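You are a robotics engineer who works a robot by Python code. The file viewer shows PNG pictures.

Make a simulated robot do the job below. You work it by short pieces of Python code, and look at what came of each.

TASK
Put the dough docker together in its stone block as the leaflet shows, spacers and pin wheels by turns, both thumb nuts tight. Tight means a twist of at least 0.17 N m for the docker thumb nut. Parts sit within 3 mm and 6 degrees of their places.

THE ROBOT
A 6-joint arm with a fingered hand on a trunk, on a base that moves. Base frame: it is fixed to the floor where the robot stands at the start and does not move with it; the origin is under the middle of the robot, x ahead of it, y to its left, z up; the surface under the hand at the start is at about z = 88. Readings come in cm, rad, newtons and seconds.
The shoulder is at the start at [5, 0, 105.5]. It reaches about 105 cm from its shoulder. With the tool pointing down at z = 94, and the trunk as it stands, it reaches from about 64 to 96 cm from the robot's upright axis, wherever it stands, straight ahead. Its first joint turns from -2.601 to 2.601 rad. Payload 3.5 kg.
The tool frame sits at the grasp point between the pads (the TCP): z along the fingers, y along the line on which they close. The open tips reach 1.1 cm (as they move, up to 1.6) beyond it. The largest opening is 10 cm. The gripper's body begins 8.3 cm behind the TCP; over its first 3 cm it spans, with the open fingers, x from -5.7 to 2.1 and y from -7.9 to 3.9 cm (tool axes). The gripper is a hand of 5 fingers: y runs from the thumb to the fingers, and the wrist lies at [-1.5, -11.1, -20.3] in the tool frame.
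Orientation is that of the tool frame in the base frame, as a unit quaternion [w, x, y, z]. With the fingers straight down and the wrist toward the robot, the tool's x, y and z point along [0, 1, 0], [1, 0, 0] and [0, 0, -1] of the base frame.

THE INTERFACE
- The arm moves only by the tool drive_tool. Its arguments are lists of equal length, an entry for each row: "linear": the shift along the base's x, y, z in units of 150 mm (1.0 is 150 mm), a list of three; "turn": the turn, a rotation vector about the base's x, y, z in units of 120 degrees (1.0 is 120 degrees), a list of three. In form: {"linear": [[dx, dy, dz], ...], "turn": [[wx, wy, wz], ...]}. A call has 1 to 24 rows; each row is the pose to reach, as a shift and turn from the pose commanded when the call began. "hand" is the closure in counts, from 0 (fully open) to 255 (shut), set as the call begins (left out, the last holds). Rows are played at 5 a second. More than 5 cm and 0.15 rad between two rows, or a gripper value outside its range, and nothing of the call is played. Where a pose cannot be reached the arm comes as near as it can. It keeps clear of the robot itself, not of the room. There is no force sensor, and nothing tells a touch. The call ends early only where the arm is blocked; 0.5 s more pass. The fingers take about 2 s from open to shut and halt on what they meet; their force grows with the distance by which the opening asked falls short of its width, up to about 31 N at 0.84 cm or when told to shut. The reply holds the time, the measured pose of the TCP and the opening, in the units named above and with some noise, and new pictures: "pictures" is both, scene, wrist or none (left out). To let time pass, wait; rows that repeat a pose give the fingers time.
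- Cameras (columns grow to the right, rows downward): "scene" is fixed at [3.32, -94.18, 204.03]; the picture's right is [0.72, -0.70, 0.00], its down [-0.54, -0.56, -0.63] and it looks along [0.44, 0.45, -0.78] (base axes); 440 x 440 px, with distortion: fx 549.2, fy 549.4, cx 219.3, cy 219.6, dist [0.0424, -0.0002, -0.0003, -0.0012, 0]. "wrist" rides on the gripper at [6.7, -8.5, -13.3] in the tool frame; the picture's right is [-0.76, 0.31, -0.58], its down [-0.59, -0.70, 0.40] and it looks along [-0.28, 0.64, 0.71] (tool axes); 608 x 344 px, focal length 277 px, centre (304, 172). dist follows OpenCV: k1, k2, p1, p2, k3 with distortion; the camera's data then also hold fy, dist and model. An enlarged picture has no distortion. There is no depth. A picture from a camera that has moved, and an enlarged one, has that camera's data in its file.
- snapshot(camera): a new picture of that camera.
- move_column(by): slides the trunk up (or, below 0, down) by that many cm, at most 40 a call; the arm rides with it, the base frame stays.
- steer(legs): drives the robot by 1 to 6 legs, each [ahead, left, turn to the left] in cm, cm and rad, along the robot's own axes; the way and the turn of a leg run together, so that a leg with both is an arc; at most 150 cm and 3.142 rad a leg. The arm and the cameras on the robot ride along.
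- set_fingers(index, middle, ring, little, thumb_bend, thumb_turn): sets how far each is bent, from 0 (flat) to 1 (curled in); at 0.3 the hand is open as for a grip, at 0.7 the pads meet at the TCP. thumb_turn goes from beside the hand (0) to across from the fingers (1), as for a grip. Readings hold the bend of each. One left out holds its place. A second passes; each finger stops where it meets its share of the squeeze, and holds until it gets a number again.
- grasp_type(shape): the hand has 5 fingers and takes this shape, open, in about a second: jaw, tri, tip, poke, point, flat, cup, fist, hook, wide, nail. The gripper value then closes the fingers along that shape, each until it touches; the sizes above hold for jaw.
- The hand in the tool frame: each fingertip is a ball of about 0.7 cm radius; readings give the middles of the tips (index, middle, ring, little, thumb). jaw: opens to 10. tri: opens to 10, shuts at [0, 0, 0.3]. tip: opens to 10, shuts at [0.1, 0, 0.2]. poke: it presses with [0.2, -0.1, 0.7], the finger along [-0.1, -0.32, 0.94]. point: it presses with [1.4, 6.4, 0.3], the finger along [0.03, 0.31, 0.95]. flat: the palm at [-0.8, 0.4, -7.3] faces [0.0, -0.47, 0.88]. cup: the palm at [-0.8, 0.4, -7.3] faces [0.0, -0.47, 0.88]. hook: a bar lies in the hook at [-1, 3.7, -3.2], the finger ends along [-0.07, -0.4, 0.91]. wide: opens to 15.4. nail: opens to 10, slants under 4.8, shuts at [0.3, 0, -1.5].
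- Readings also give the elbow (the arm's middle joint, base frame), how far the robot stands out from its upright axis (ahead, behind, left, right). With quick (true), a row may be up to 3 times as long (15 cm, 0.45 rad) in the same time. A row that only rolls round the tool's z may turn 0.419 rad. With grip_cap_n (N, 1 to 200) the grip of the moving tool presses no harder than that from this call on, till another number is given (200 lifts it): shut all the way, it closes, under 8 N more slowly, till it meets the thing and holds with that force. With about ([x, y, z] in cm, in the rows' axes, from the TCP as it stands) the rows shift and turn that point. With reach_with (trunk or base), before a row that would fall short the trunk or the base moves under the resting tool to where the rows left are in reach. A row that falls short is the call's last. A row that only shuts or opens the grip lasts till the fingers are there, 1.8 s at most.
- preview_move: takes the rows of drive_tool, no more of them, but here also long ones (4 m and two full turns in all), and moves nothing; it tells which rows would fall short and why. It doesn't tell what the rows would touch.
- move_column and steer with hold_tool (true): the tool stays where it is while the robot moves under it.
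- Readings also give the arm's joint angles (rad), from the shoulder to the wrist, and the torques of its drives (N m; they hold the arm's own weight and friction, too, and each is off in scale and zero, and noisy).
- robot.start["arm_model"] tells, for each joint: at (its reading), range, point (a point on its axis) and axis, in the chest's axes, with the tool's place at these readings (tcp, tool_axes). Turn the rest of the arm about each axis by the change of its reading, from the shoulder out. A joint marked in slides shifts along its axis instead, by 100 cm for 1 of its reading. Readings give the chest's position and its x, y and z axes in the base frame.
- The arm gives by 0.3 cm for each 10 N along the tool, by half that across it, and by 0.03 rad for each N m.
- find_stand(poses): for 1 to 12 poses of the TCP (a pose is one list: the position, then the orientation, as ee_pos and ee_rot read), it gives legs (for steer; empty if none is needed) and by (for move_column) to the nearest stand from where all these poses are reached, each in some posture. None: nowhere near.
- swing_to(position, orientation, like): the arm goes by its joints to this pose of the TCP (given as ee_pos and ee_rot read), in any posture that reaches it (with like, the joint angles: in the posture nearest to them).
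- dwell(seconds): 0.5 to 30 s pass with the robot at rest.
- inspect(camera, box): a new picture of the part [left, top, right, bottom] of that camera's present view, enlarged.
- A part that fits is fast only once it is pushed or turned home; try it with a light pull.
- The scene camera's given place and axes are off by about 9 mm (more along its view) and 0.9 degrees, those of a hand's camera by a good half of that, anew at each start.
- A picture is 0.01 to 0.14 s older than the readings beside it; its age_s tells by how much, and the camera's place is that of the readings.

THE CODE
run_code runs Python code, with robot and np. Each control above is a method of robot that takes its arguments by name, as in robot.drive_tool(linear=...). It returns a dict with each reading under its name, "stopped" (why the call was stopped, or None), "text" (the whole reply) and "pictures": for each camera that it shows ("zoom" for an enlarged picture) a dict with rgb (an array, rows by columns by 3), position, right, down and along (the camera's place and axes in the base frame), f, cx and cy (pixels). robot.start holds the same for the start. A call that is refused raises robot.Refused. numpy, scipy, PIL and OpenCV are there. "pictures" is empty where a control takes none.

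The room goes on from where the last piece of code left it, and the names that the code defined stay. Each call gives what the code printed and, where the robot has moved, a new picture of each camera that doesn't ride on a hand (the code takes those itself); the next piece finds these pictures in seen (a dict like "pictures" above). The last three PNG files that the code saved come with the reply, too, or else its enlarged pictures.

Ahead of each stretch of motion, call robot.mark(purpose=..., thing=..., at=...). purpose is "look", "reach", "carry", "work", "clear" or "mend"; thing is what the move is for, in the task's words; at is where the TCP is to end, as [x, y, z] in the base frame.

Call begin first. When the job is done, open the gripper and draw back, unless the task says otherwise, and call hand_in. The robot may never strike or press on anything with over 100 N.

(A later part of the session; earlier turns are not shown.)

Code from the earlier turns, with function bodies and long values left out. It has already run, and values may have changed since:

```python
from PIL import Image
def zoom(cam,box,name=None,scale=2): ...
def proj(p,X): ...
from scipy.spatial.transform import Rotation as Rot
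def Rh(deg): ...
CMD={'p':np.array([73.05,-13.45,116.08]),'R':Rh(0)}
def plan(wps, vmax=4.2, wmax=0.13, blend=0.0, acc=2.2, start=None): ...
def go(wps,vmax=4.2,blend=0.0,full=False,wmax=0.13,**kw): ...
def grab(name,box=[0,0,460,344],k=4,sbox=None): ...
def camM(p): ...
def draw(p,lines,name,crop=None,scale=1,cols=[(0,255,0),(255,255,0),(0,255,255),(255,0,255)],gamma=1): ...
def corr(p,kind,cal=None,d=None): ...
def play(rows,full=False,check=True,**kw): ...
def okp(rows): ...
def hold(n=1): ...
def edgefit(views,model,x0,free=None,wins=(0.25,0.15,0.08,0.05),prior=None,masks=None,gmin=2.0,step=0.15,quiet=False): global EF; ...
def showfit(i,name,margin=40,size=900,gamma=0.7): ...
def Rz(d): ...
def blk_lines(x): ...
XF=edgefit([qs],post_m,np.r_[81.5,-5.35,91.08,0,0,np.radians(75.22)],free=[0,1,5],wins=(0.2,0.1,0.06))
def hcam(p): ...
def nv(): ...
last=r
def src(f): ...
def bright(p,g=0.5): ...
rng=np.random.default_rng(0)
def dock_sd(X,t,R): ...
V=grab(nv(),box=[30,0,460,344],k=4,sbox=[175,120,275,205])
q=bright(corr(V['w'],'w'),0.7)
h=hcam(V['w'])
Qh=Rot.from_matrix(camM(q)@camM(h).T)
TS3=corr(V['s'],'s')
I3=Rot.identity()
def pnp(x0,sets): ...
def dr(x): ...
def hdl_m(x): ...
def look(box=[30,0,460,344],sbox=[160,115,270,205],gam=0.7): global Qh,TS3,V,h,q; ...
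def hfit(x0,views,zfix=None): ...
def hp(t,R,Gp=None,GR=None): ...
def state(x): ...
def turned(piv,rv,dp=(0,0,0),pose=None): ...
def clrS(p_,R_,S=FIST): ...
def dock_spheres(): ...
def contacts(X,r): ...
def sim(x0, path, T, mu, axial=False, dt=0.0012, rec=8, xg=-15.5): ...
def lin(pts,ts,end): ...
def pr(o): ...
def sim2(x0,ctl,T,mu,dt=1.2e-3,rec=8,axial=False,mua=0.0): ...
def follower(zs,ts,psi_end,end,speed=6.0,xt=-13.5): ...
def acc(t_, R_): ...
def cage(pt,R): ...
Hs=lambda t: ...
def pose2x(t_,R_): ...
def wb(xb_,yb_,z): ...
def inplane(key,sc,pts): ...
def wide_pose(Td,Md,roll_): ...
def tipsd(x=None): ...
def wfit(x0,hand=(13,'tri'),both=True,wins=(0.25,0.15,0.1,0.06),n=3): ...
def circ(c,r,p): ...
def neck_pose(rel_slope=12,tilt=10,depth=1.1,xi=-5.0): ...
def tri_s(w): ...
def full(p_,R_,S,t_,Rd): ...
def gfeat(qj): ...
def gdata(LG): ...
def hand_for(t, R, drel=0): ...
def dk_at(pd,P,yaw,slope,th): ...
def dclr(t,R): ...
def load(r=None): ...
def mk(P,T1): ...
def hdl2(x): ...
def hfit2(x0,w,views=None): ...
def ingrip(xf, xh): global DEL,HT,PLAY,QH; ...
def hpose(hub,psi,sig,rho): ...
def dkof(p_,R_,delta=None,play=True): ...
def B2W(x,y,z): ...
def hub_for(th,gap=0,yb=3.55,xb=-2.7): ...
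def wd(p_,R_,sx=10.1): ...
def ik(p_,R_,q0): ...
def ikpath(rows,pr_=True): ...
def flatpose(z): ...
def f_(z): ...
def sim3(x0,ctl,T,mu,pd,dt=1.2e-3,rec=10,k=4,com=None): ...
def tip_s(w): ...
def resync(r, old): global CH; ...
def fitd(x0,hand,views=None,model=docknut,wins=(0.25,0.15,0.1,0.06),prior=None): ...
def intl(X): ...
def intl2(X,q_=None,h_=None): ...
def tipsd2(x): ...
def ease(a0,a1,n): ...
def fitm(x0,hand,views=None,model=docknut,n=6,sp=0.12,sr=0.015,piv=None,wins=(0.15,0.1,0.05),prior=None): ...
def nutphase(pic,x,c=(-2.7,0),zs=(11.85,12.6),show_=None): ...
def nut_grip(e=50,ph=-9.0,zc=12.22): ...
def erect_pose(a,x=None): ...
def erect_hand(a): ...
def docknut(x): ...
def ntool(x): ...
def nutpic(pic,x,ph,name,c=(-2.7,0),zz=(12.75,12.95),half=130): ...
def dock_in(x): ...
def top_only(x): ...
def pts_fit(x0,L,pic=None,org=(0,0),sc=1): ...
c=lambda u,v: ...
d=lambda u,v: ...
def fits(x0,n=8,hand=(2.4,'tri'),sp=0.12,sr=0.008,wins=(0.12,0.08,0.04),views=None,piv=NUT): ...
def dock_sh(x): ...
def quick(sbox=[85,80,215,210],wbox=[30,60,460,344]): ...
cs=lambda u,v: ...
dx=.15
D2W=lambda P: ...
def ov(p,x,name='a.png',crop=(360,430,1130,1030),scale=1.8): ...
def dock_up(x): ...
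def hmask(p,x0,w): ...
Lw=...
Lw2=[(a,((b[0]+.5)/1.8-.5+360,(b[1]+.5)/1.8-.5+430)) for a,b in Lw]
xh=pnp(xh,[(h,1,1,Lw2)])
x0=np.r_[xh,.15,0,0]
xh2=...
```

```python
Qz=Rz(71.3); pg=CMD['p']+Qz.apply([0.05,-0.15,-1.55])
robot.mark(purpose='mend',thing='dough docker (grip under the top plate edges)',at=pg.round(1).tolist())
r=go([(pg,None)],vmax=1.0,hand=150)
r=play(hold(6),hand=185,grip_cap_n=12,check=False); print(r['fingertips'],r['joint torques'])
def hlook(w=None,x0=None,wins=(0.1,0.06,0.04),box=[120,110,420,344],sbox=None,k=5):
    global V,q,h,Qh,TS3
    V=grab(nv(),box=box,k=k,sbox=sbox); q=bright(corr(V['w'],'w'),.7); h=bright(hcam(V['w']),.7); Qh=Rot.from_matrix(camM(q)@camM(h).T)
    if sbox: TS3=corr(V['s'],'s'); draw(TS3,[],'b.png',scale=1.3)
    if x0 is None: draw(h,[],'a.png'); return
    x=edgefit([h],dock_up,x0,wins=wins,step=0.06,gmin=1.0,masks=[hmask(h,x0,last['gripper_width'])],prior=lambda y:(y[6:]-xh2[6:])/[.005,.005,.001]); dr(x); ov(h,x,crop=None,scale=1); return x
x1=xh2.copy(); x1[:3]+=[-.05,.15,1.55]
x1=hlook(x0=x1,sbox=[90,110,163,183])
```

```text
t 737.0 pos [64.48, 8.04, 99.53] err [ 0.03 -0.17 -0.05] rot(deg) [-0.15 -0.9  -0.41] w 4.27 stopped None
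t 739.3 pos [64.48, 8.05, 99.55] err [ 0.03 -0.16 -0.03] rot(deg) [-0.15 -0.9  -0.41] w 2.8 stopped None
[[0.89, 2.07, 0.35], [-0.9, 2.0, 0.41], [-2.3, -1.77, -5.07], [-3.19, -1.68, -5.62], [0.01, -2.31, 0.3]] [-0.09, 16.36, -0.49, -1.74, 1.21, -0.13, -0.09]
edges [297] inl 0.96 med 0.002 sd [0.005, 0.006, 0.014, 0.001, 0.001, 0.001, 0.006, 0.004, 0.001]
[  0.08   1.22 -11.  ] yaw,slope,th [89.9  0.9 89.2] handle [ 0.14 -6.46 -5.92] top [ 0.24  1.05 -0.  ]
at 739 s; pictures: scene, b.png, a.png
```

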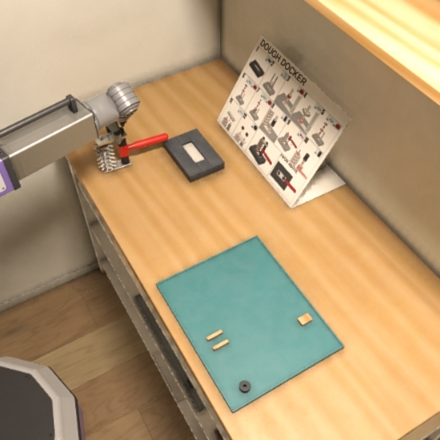

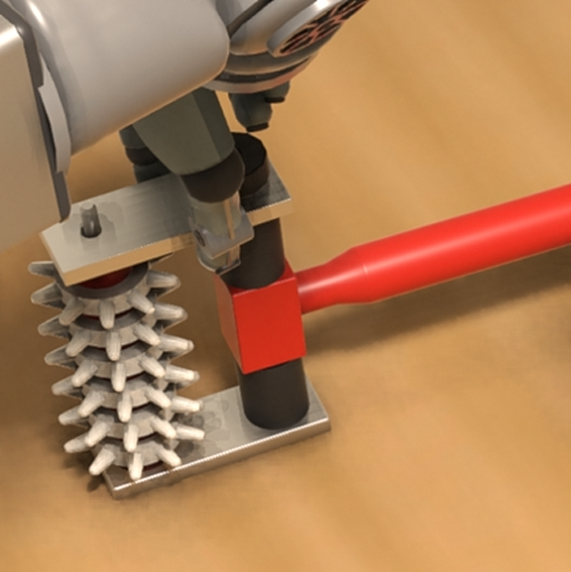

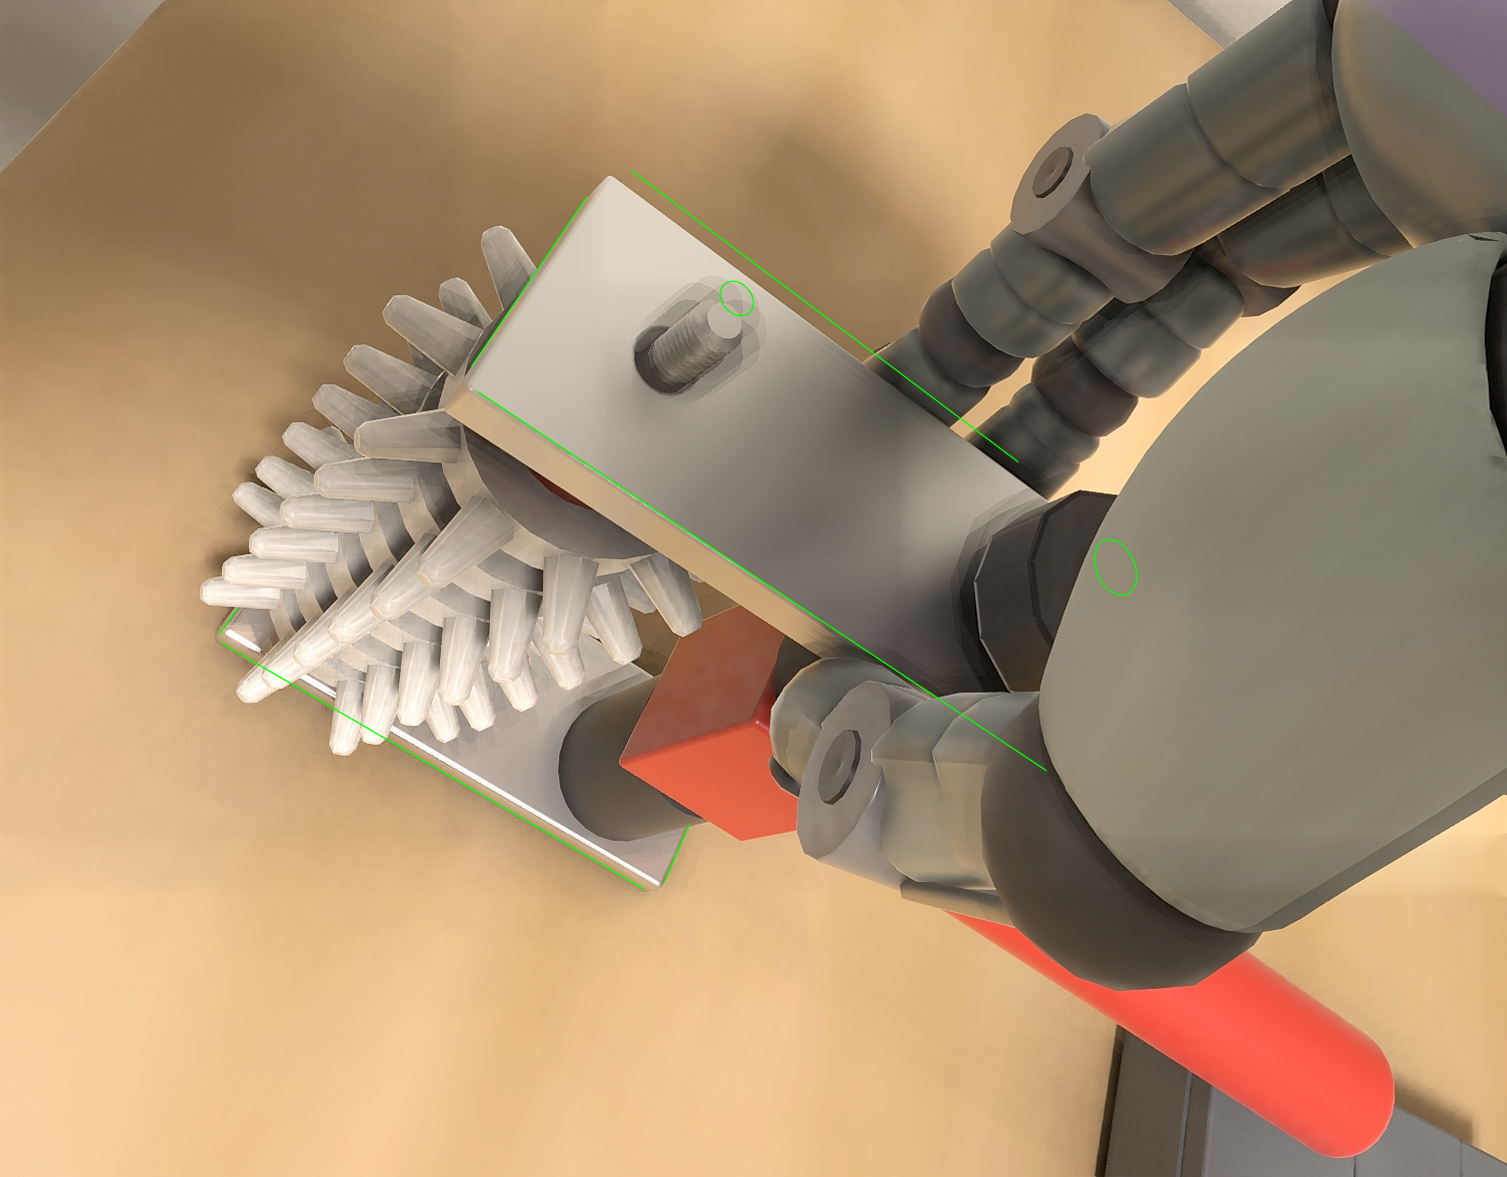

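```python
def hfitm(x0,n=10,sp=0.12,sr=0.012,wins=(0.1,0.06,0.035),name='a.png',crop=None,scale=1,piv=(0,0,11)):
    res=[]; R0=Rot.from_rotvec(x0[3:6]); mk=hmask(h,x0,last['gripper_width'])
    for k in range(n):
        R=Rot.from_rotvec(rng.normal(0,sr,3)*(k>0))*R0; xs=np.r_[x0[:3]+R0.apply(piv)-R.apply(piv)+rng.normal(0,sp,3)*(k>0),R.as_rotvec(),xh2[6:]]
        x=edgefit([h],dock_up,xs,wins=wins,step=0.06,gmin=1.0,masks=[mk],quiet=True,prior=lambda y:(y[6:]-xh2[6:])/[.005,.005,.001])
        sc=sum(int(((abs(((proj(p,X)-m[0])*m[1]).sum(1)/m[3])<0.015)&m[2]).sum()) for p,X,m in EF if len(X)==len(m[0])); res.append((sc,x))
    res.sort(key=lambda r_:-r_[0]); print([r_[0] for r_ in res],end=' '); x=res[0][1]; dr(x); ov(h,x,name,crop=crop,scale=scale); return x
x1=xh2.copy(); x1[:3]+=[-.15,.15,1.55]
x1=hfitm(x1)
```

```text
[337, 313, 287, 287, 286, 274, 259, 254, 169, 0] [ -0.41   1.23 -10.52] yaw,slope,th [89.2  0.5 90.2] handle [-0.53 -6.42 -5.38] top [-0.45  1.13  0.48]
at 739 s; pictures: a.png
```

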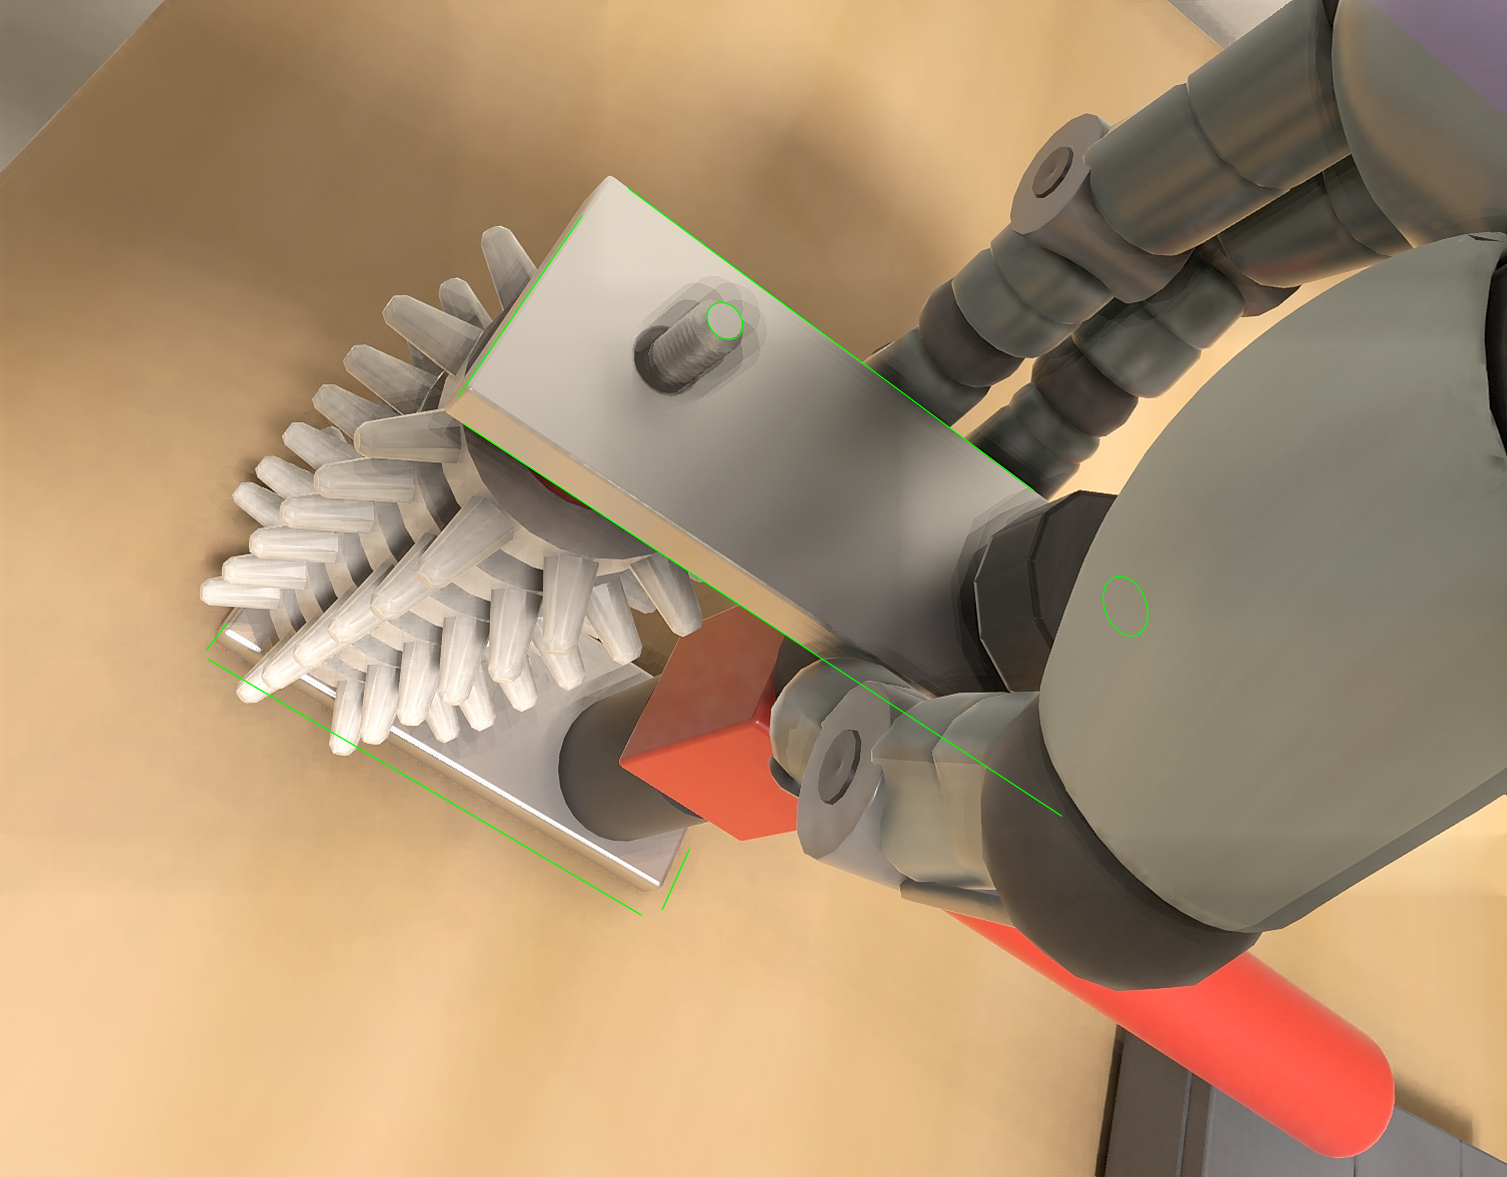

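```python
dx=xh2[6]; dy=xh2[7]
CP=[(4.27+dx,-1.57+dy+.03,11.28),(4.27+dx,1.57+dy+.03,11.28),(4.28+dx,1.58+dy+.03,10.73),(2.7,0,12.46),(-4.27,1.57,-.02),(-4.27,1.58,-.57),(4.27,1.57,-.02),(4.28,1.58,-.57)]
def hpick(uvs,x0,wins=(0.05,0.03),sc=1):
    x=pnp(x0[:6],[(h,sc,1,[(a,b) for a,b in zip(CP,uvs) if b is not None])]); dr(x)
    x0=np.r_[x,xh2[6:]]; x=edgefit([h],dock_up,x0,wins=wins,step=0.06,gmin=1.0,masks=[hmask(h,x0,last['gripper_width'])],prior=lambda y:(y[6:]-xh2[6:])/[.005,.005,.001]); dr(x); ov(h,x,crop=None,scale=1); return x
x1=hpick([(610,177),(472,390),(445,409),(724,320),(661,885),(650,892),(225,631),(216,638)],xh2)
```

```text
rms 2.37 max 6.6
[  0.05   1.24 -10.81] yaw,slope,th [90.2  0.9 91.3] handle [-0.04 -6.44 -5.73] top [-0.2   1.07  0.18]
edges [366] inl 0.99 med 0.002 sd [0.004, 0.005, 0.009, 0.001, 0.001, 0.001, 0.004, 0.005, 0.002]
[ -0.03   1.34 -10.65] yaw,slope,th [89.9  1.1 91.5] handle [-0.17 -6.36 -5.6 ] top [-0.31  1.13  0.35]
at 739 s; pictures: a.png
```

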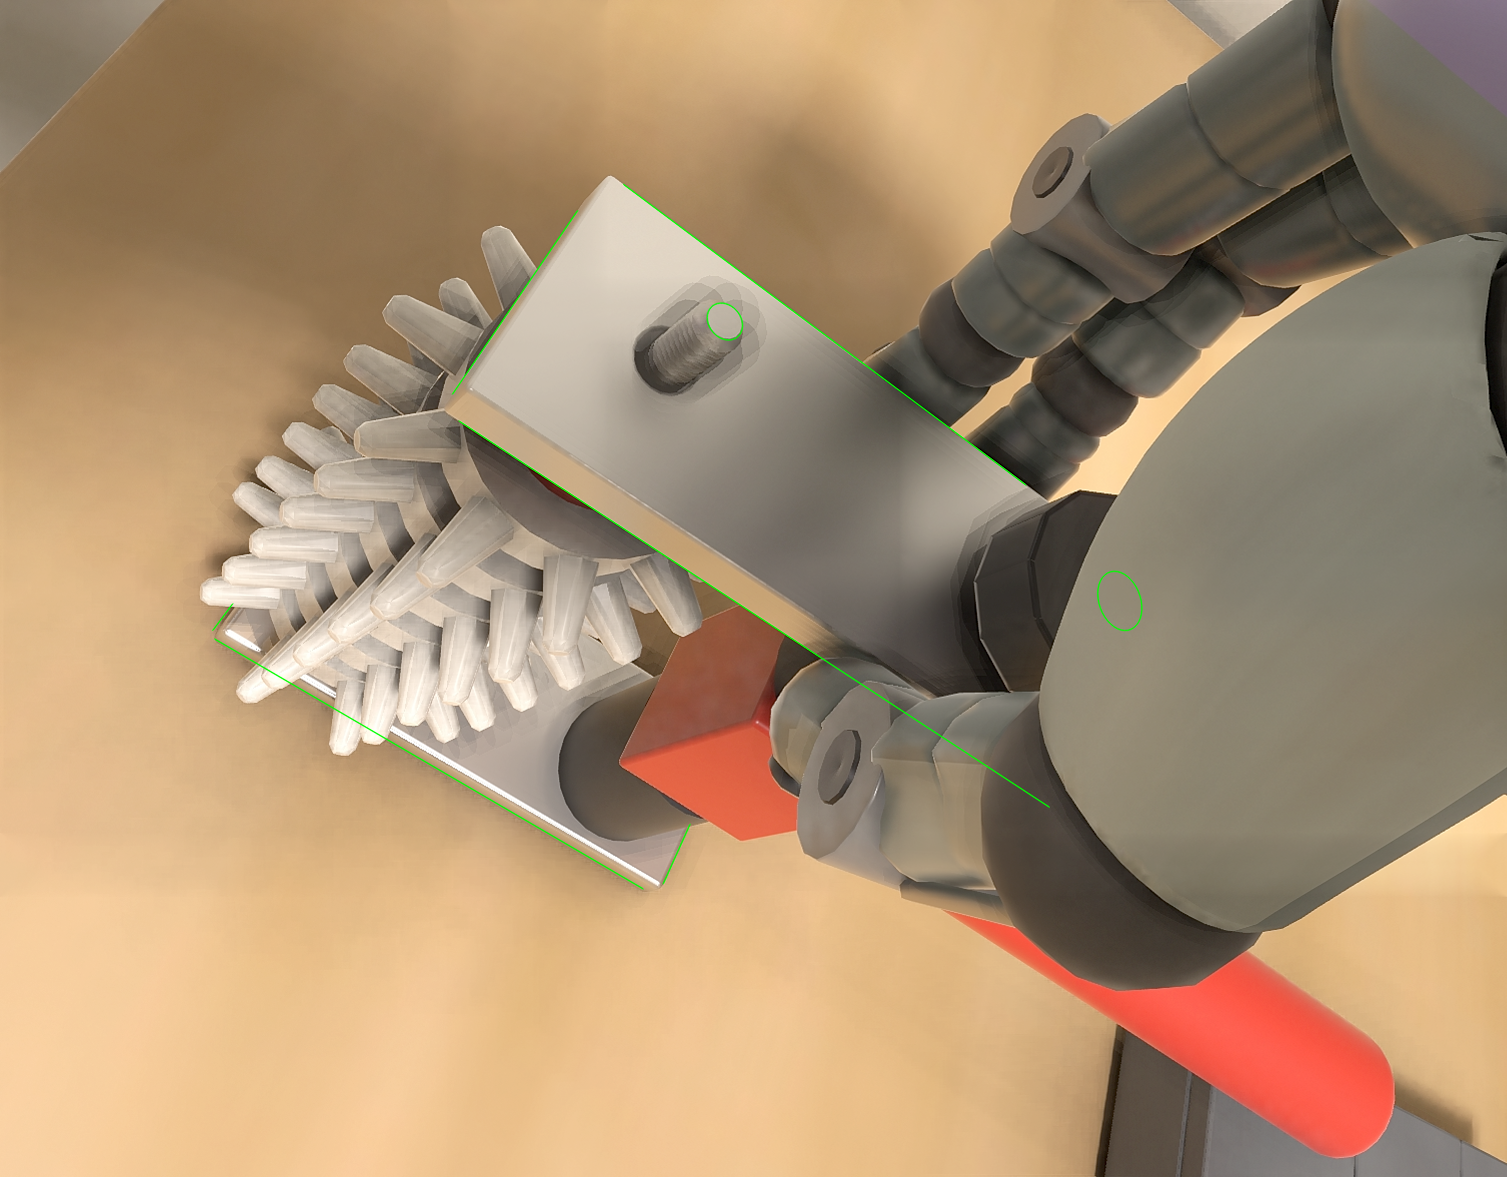

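```python
pg=CMD['p']+Qz.apply([0.12,0,0])
r=play([(pg,CMD['R'])]*7,hand=194,grip_cap_n=12,check=False); print(r['fingertips'],r['joint torques'])
robot.mark(purpose='mend',thing='dough docker (test lift)',at=(pg+[0,0,.6]).round(1).tolist())
r=go([(pg+[0,0,.6],None)],vmax=0.3); print(r['fingertips'],r['joint torques'])
hlook(sbox=[90,110,163,183])
```

```text
t 740.9 pos [64.55, 8.14, 99.6] err [ 0.06 -0.19  0.02] rot(deg) [-0.15 -0.9  -0.41] w 2.73 stopped None
[[0.79, 1.87, 0.38], [-0.97, 1.93, 0.35], [-2.21, -1.9, -5.45], [-3.15, -1.64, -6.19], [0.05, -2.24, 0.2]] [-0.23, 17.31, -0.12, -1.16, 1.21, 0.06, -0.08]
t 741.7 pos [64.48, 8.19, 100.07] err [-0.01 -0.14 -0.11] rot(deg) [-0.15 -0.9  -0.41] w 2.74 stopped None
[[0.79, 1.87, 0.38], [-0.87, 1.94, 0.28], [-2.21, -1.9, -5.45], [-3.15, -1.64, -6.19], [0.12, -2.32, 0.31]] [0.47, 18.88, -0.3, -1.19, 1.67, -0.05, -0.05]
at 744 s; pictures: scene, b.png, a.png
```

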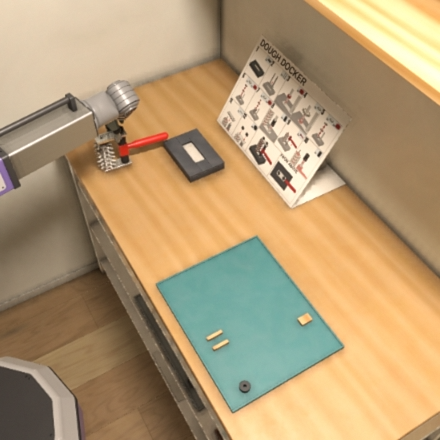

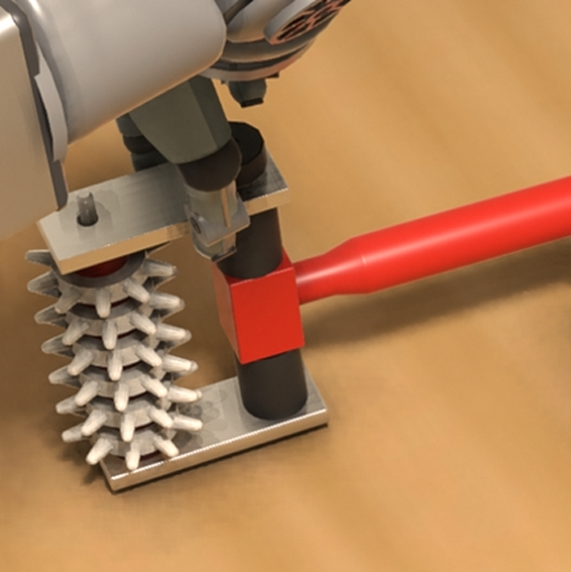

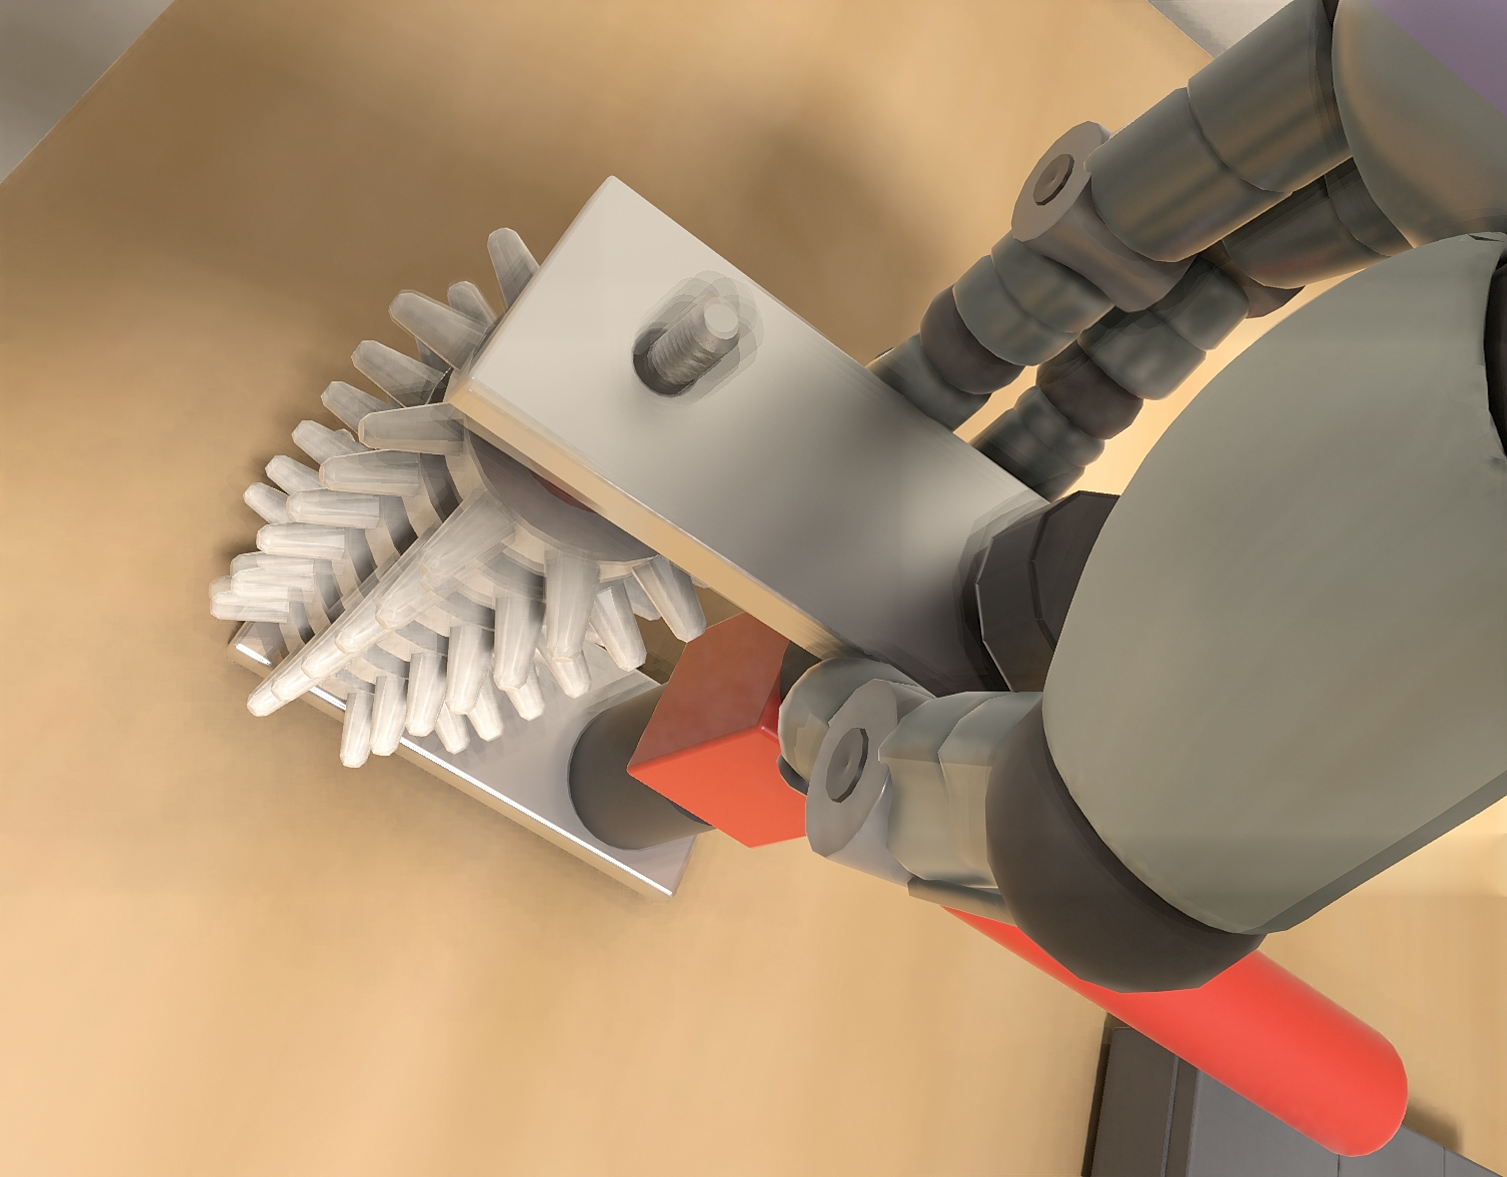

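```python
ims=[]
for k in range(4):
    r=robot.dwell(seconds=0.5); last=r; f=r['fingertips']; print(r['clock'],r['gripper_width'],f[:2],f[4],r['joint torques'][1])
    ims.append(zoom('wrist',[140,135,340,305]))
print(ims[0]['rgb'].shape)
Image.fromarray(np.vstack([np.hstack([ims[0]['rgb'],ims[1]['rgb']]),np.hstack([ims[2]['rgb'],ims[3]['rgb']])])).save('a.png')
d=np.abs(ims[0]['rgb'].astype(int)-ims[3]['rgb']).sum(2); Image.fromarray(np.clip(d*2,0,255).astype(np.uint8)).resize((1216,688)).save('b.png')
```

```text
744.4 2.77 [[0.79, 1.87, 0.38], [-0.87, 1.94, 0.28]] [-0.05, -2.35, 0.25] 19.71
744.9 2.77 [[0.79, 1.87, 0.38], [-0.87, 1.94, 0.28]] [-0.05, -2.35, 0.25] 19.19
745.4 2.77 [[0.79, 1.87, 0.38], [-0.87, 1.94, 0.28]] [-0.05, -2.35, 0.25] 19.32
745.9 2.73 [[0.79, 1.87, 0.38], [-0.87, 1.94, 0.28]] [-0.05, -2.35, 0.25] 19.52
(344, 608, 3)
at 746 s; pictures: scene, a.png, b.png
```

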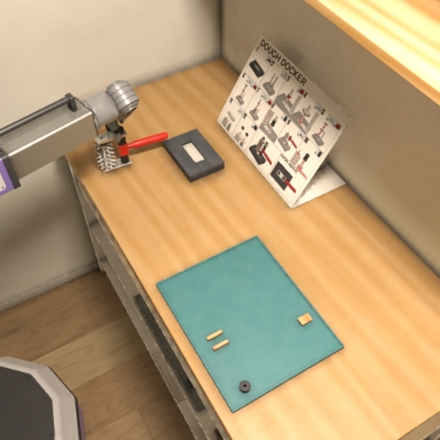

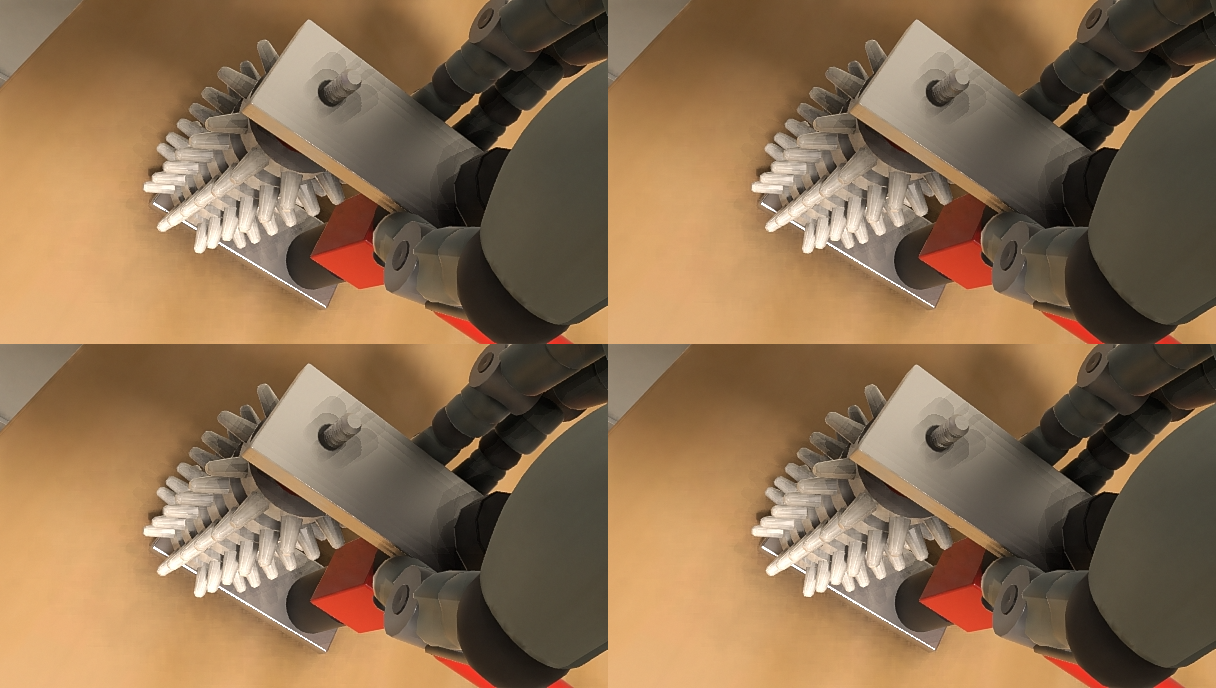

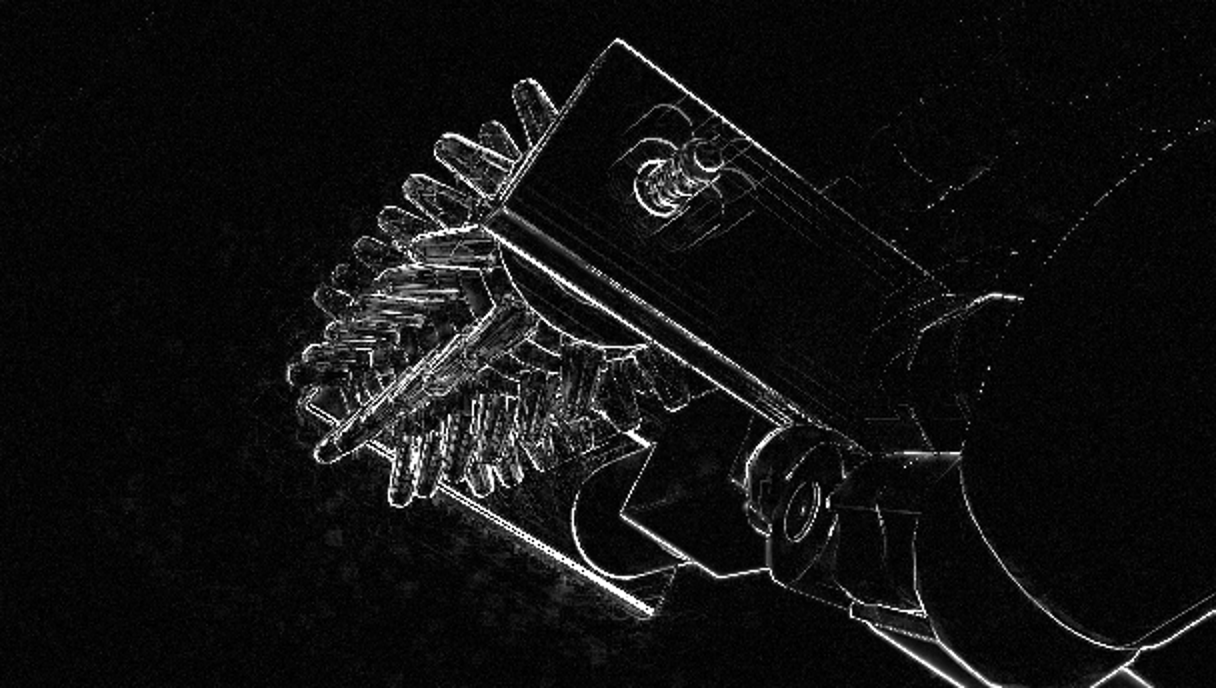

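```python
a=zoom('wrist',[140,135,340,305]); b=zoom('wrist',[140,135,340,305])
d=np.abs(a['rgb'].astype(int)-b['rgb']).sum(2); d0=np.abs(a['rgb'].astype(int)-ims[0]['rgb']).sum(2); print((d>60).sum(),(d0>60).sum())
Image.fromarray(np.clip(np.hstack([d,d0])*2,0,255).astype(np.uint8)).save('b.png')
x2=hpick([(611,177),(471,386),(448,404),(720,319),(672,894),(662,902),(237,645),(228,652)],x1)
def hone(p,x0,wins=(0.12,0.08,0.05),name=None):
    hh=bright(hcam(p),.7); x=edgefit([hh],dock_up,x0,wins=wins,step=0.06,gmin=1.0,masks=[hmask(hh,x0,2.7)],quiet=True,prior=lambda y:(y[6:]-xh2[6:])/[.005,.005,.001]); dr(x)
    if name: ov(hh,x,name,crop=None,scale=2)
    return x
for p in ims+[a]: hone(p,x2)
hone(b,x2,name='c.png')
```

```text
0 6149
rms 1.74 max 3.8
[  0.01   0.96 -10.95] yaw,slope,th [89.9 -0.4 90.4] handle [-0.04 -6.6  -5.69] top [-0.06  1.04  0.05]
edges [272] inl 0.99 med 0.002 sd [0.007, 0.009, 0.021, 0.001, 0.001, 0.001, 0.023, 0.005, 0.0]
[ -0.05   0.98 -10.95] yaw,slope,th [89.9 -0.3 90.3] handle [-0.09 -6.59 -5.72] top [-0.1   1.04  0.05]
[  0.21   1.28 -10.71] yaw,slope,th [89.3  0.9 92.2] handle [-0.08 -6.4  -5.64] top [-0.21  1.1   0.28]
[  0.1    1.3  -10.68] yaw,slope,th [89.4  1.  91.7] handle [-0.14 -6.39 -5.61] top [-0.24  1.11  0.31]
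[  0.1    1.2  -10.67] yaw,slope,th [89.2  0.6 91.7] handle [-0.17 -6.44 -5.55] top [-0.24  1.1   0.32]
[ -0.07   1.13 -10.61] yaw,slope,th [89.1  0.2 91.4] handle [-0.31 -6.49 -5.44] top [-0.33  1.09  0.39]
[ -0.01   1.12 -10.62] yaw,slope,th [89.2  0.2 91.6] handle [-0.25 -6.5  -5.45] top [-0.31  1.09  0.37]
[ -0.01   1.13 -10.63] yaw,slope,th [88.9  0.3 91.6] handle [-0.3  -6.49 -5.47] top [-0.32  1.09  0.36]
at 746 s; pictures: b.png, a.png, c.png
```

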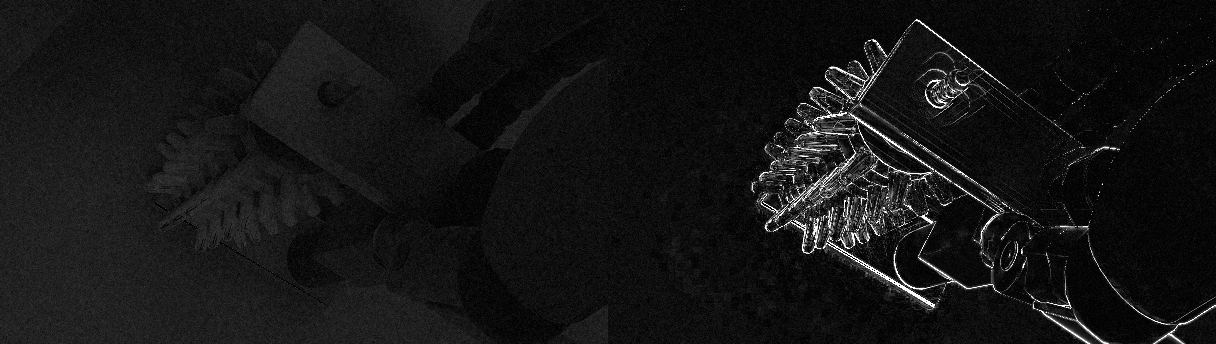

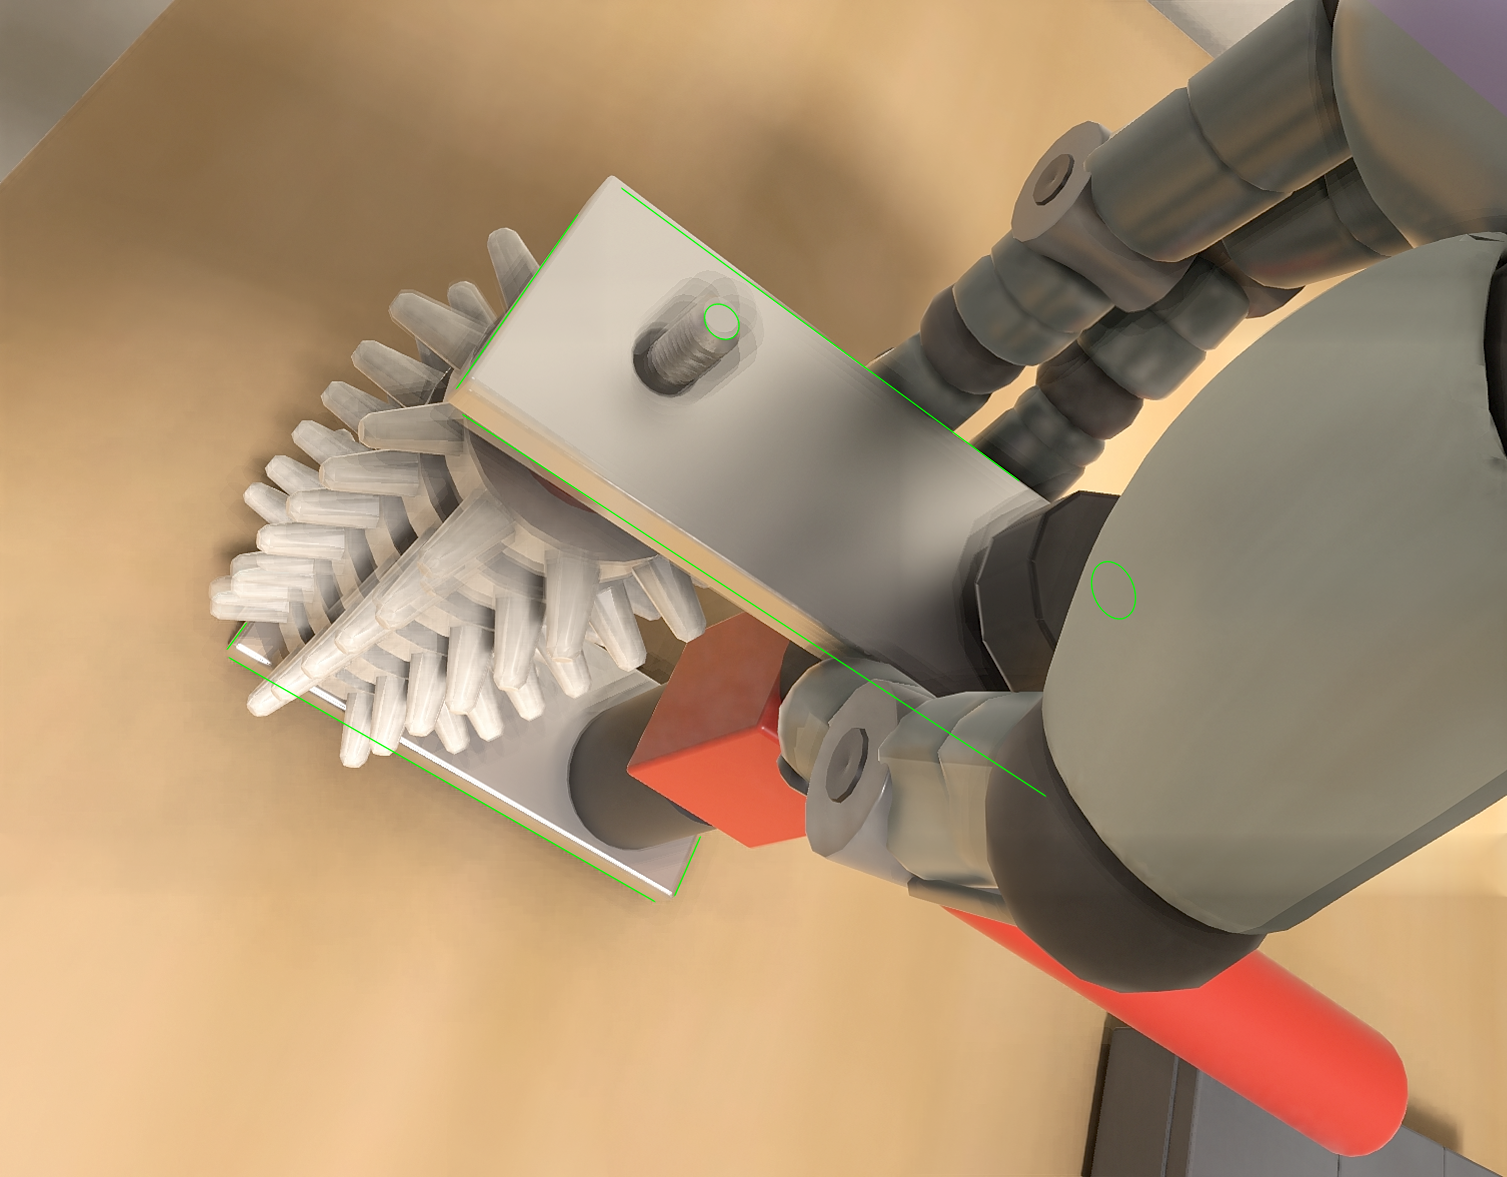

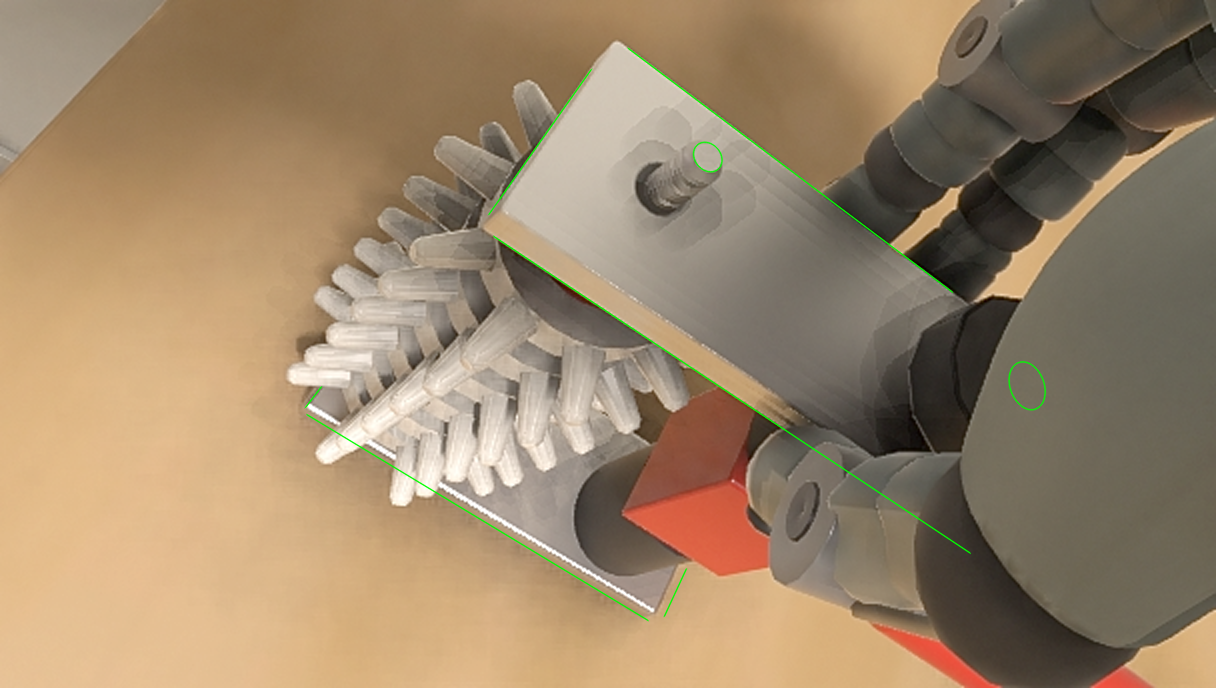

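```python
hlook(); x2=hpick([(611,173),(472,385),(446,404),(724,317),(654,884),(645,892),(223,631),(214,639)],x1)
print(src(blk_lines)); print(XF)
```

```text
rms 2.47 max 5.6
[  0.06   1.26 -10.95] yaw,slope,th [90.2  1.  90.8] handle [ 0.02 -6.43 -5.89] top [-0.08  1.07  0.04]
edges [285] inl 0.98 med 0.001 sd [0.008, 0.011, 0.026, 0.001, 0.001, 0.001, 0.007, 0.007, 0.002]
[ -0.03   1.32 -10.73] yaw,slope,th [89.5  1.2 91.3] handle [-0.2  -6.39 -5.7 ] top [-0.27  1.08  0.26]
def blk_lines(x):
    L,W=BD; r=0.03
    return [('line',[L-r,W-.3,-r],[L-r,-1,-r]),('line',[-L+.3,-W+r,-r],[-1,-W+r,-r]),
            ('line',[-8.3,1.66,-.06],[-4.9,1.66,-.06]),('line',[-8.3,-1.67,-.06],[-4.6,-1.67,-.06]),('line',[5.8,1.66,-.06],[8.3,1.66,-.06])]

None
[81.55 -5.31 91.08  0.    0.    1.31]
at 746 s; pictures: a.png
```

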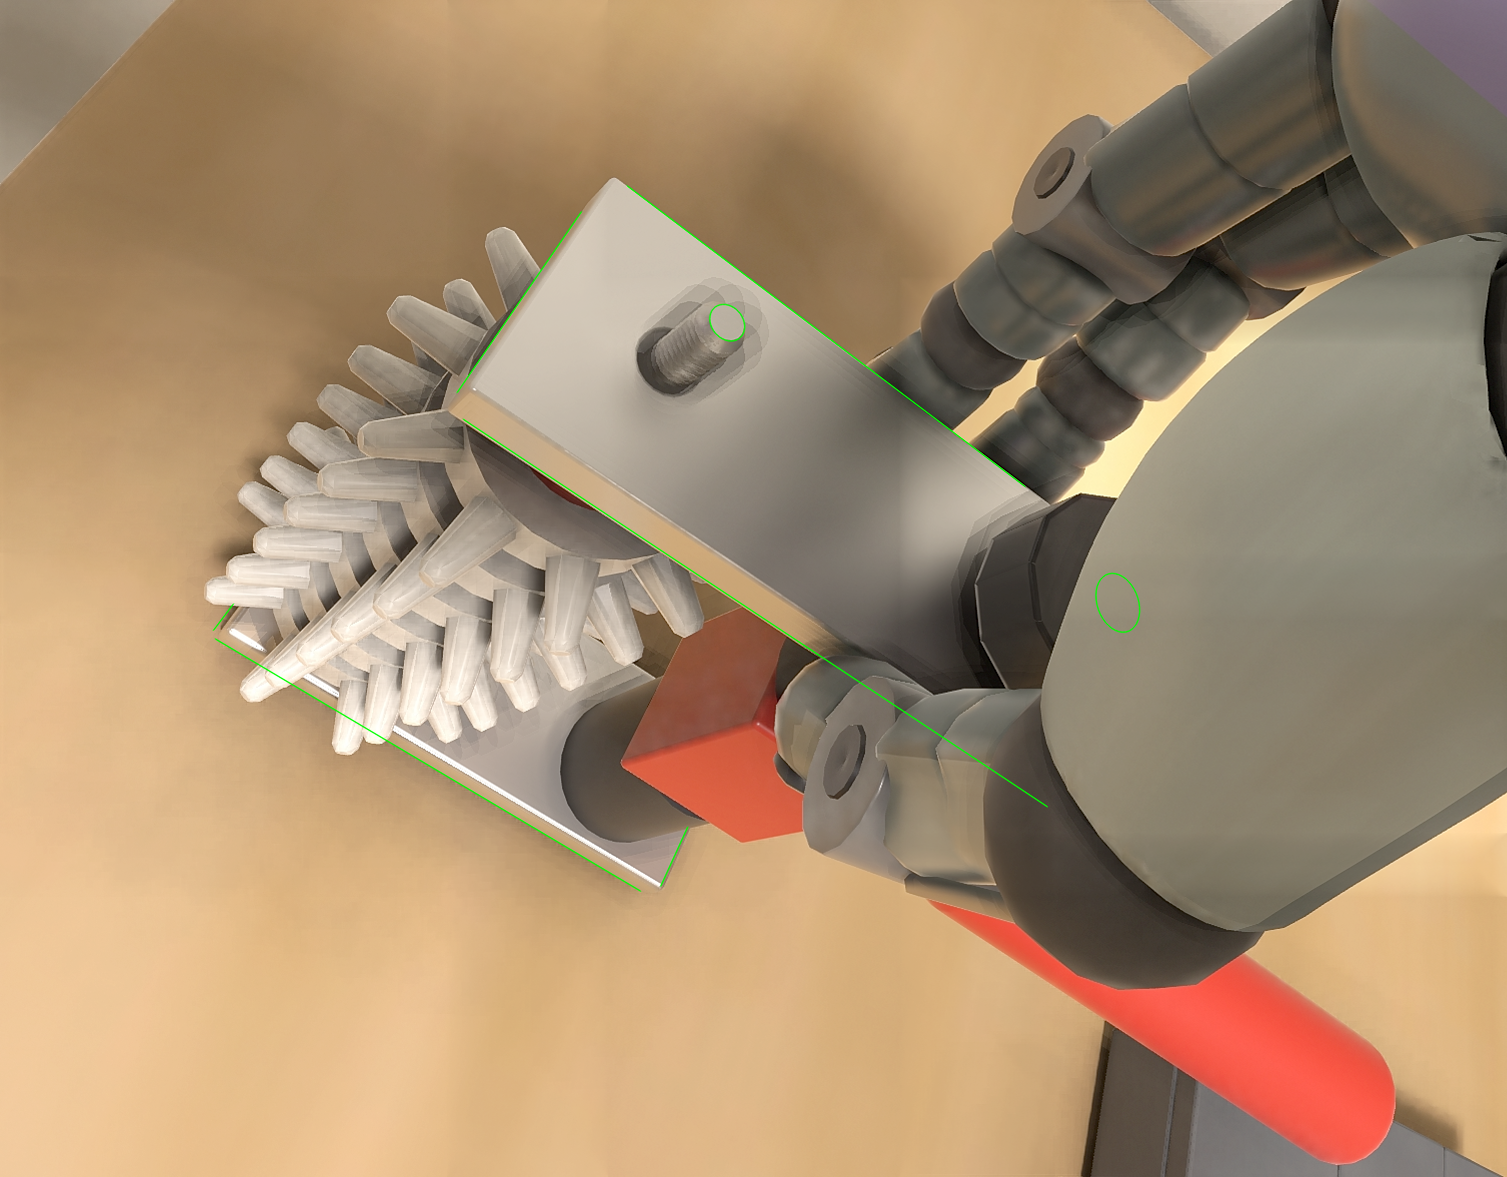

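```python
hd=-14.6; th=np.array([0.05,1.2,-10.75]); pov=np.array([81.58,-5.27,92.4])-Rz(hd).apply(th)
p0=CMD['p'].copy()
rows=plan([(np.r_[p0[:2],pov[2]+.6],Rh(66)),(pov+[0,0,.6],Rh(hd)),(pov,None)],vmax=1.3,wmax=0.085,blend=0.9,acc=0.25)
print(len(rows))
Rin=Rot.from_rotvec(x2[3:6])
C=[dclr(p_+(R_*Rh(0).inv()).apply(th),R_*Rh(0).inv()*Rin) for p_,R_ in rows]; print({k:min(c[k] for c in C) for k in C[0]},[c['block'] for c in C])
print(okp(rows[:24])[0], np.round([np.linalg.norm(a[0]-b[0]) for a,b in zip(rows[1:],rows[:-1])],2))
```

```text
22
{'table': 1.6, 'block': 0.6, 'leaf': 13.0} [3.0, 4.1, 5.3, 5.6, 5.6, 5.6, 5.6, 5.2, 4.1, 3.1, 2.2, 1.4, 1.2, 1.2, 1.2, 1.2, 1.2, 1.2, 1.2, 1.2, 1.0, 0.6]
True [1.16 1.16 1.   1.28 1.28 1.28 1.28 1.28 1.28 1.28 1.28 1.28 1.28 1.28 1.28 1.28 1.28 1.28 1.1  0.72 0.48]
at 746 s; pictures: scene
```

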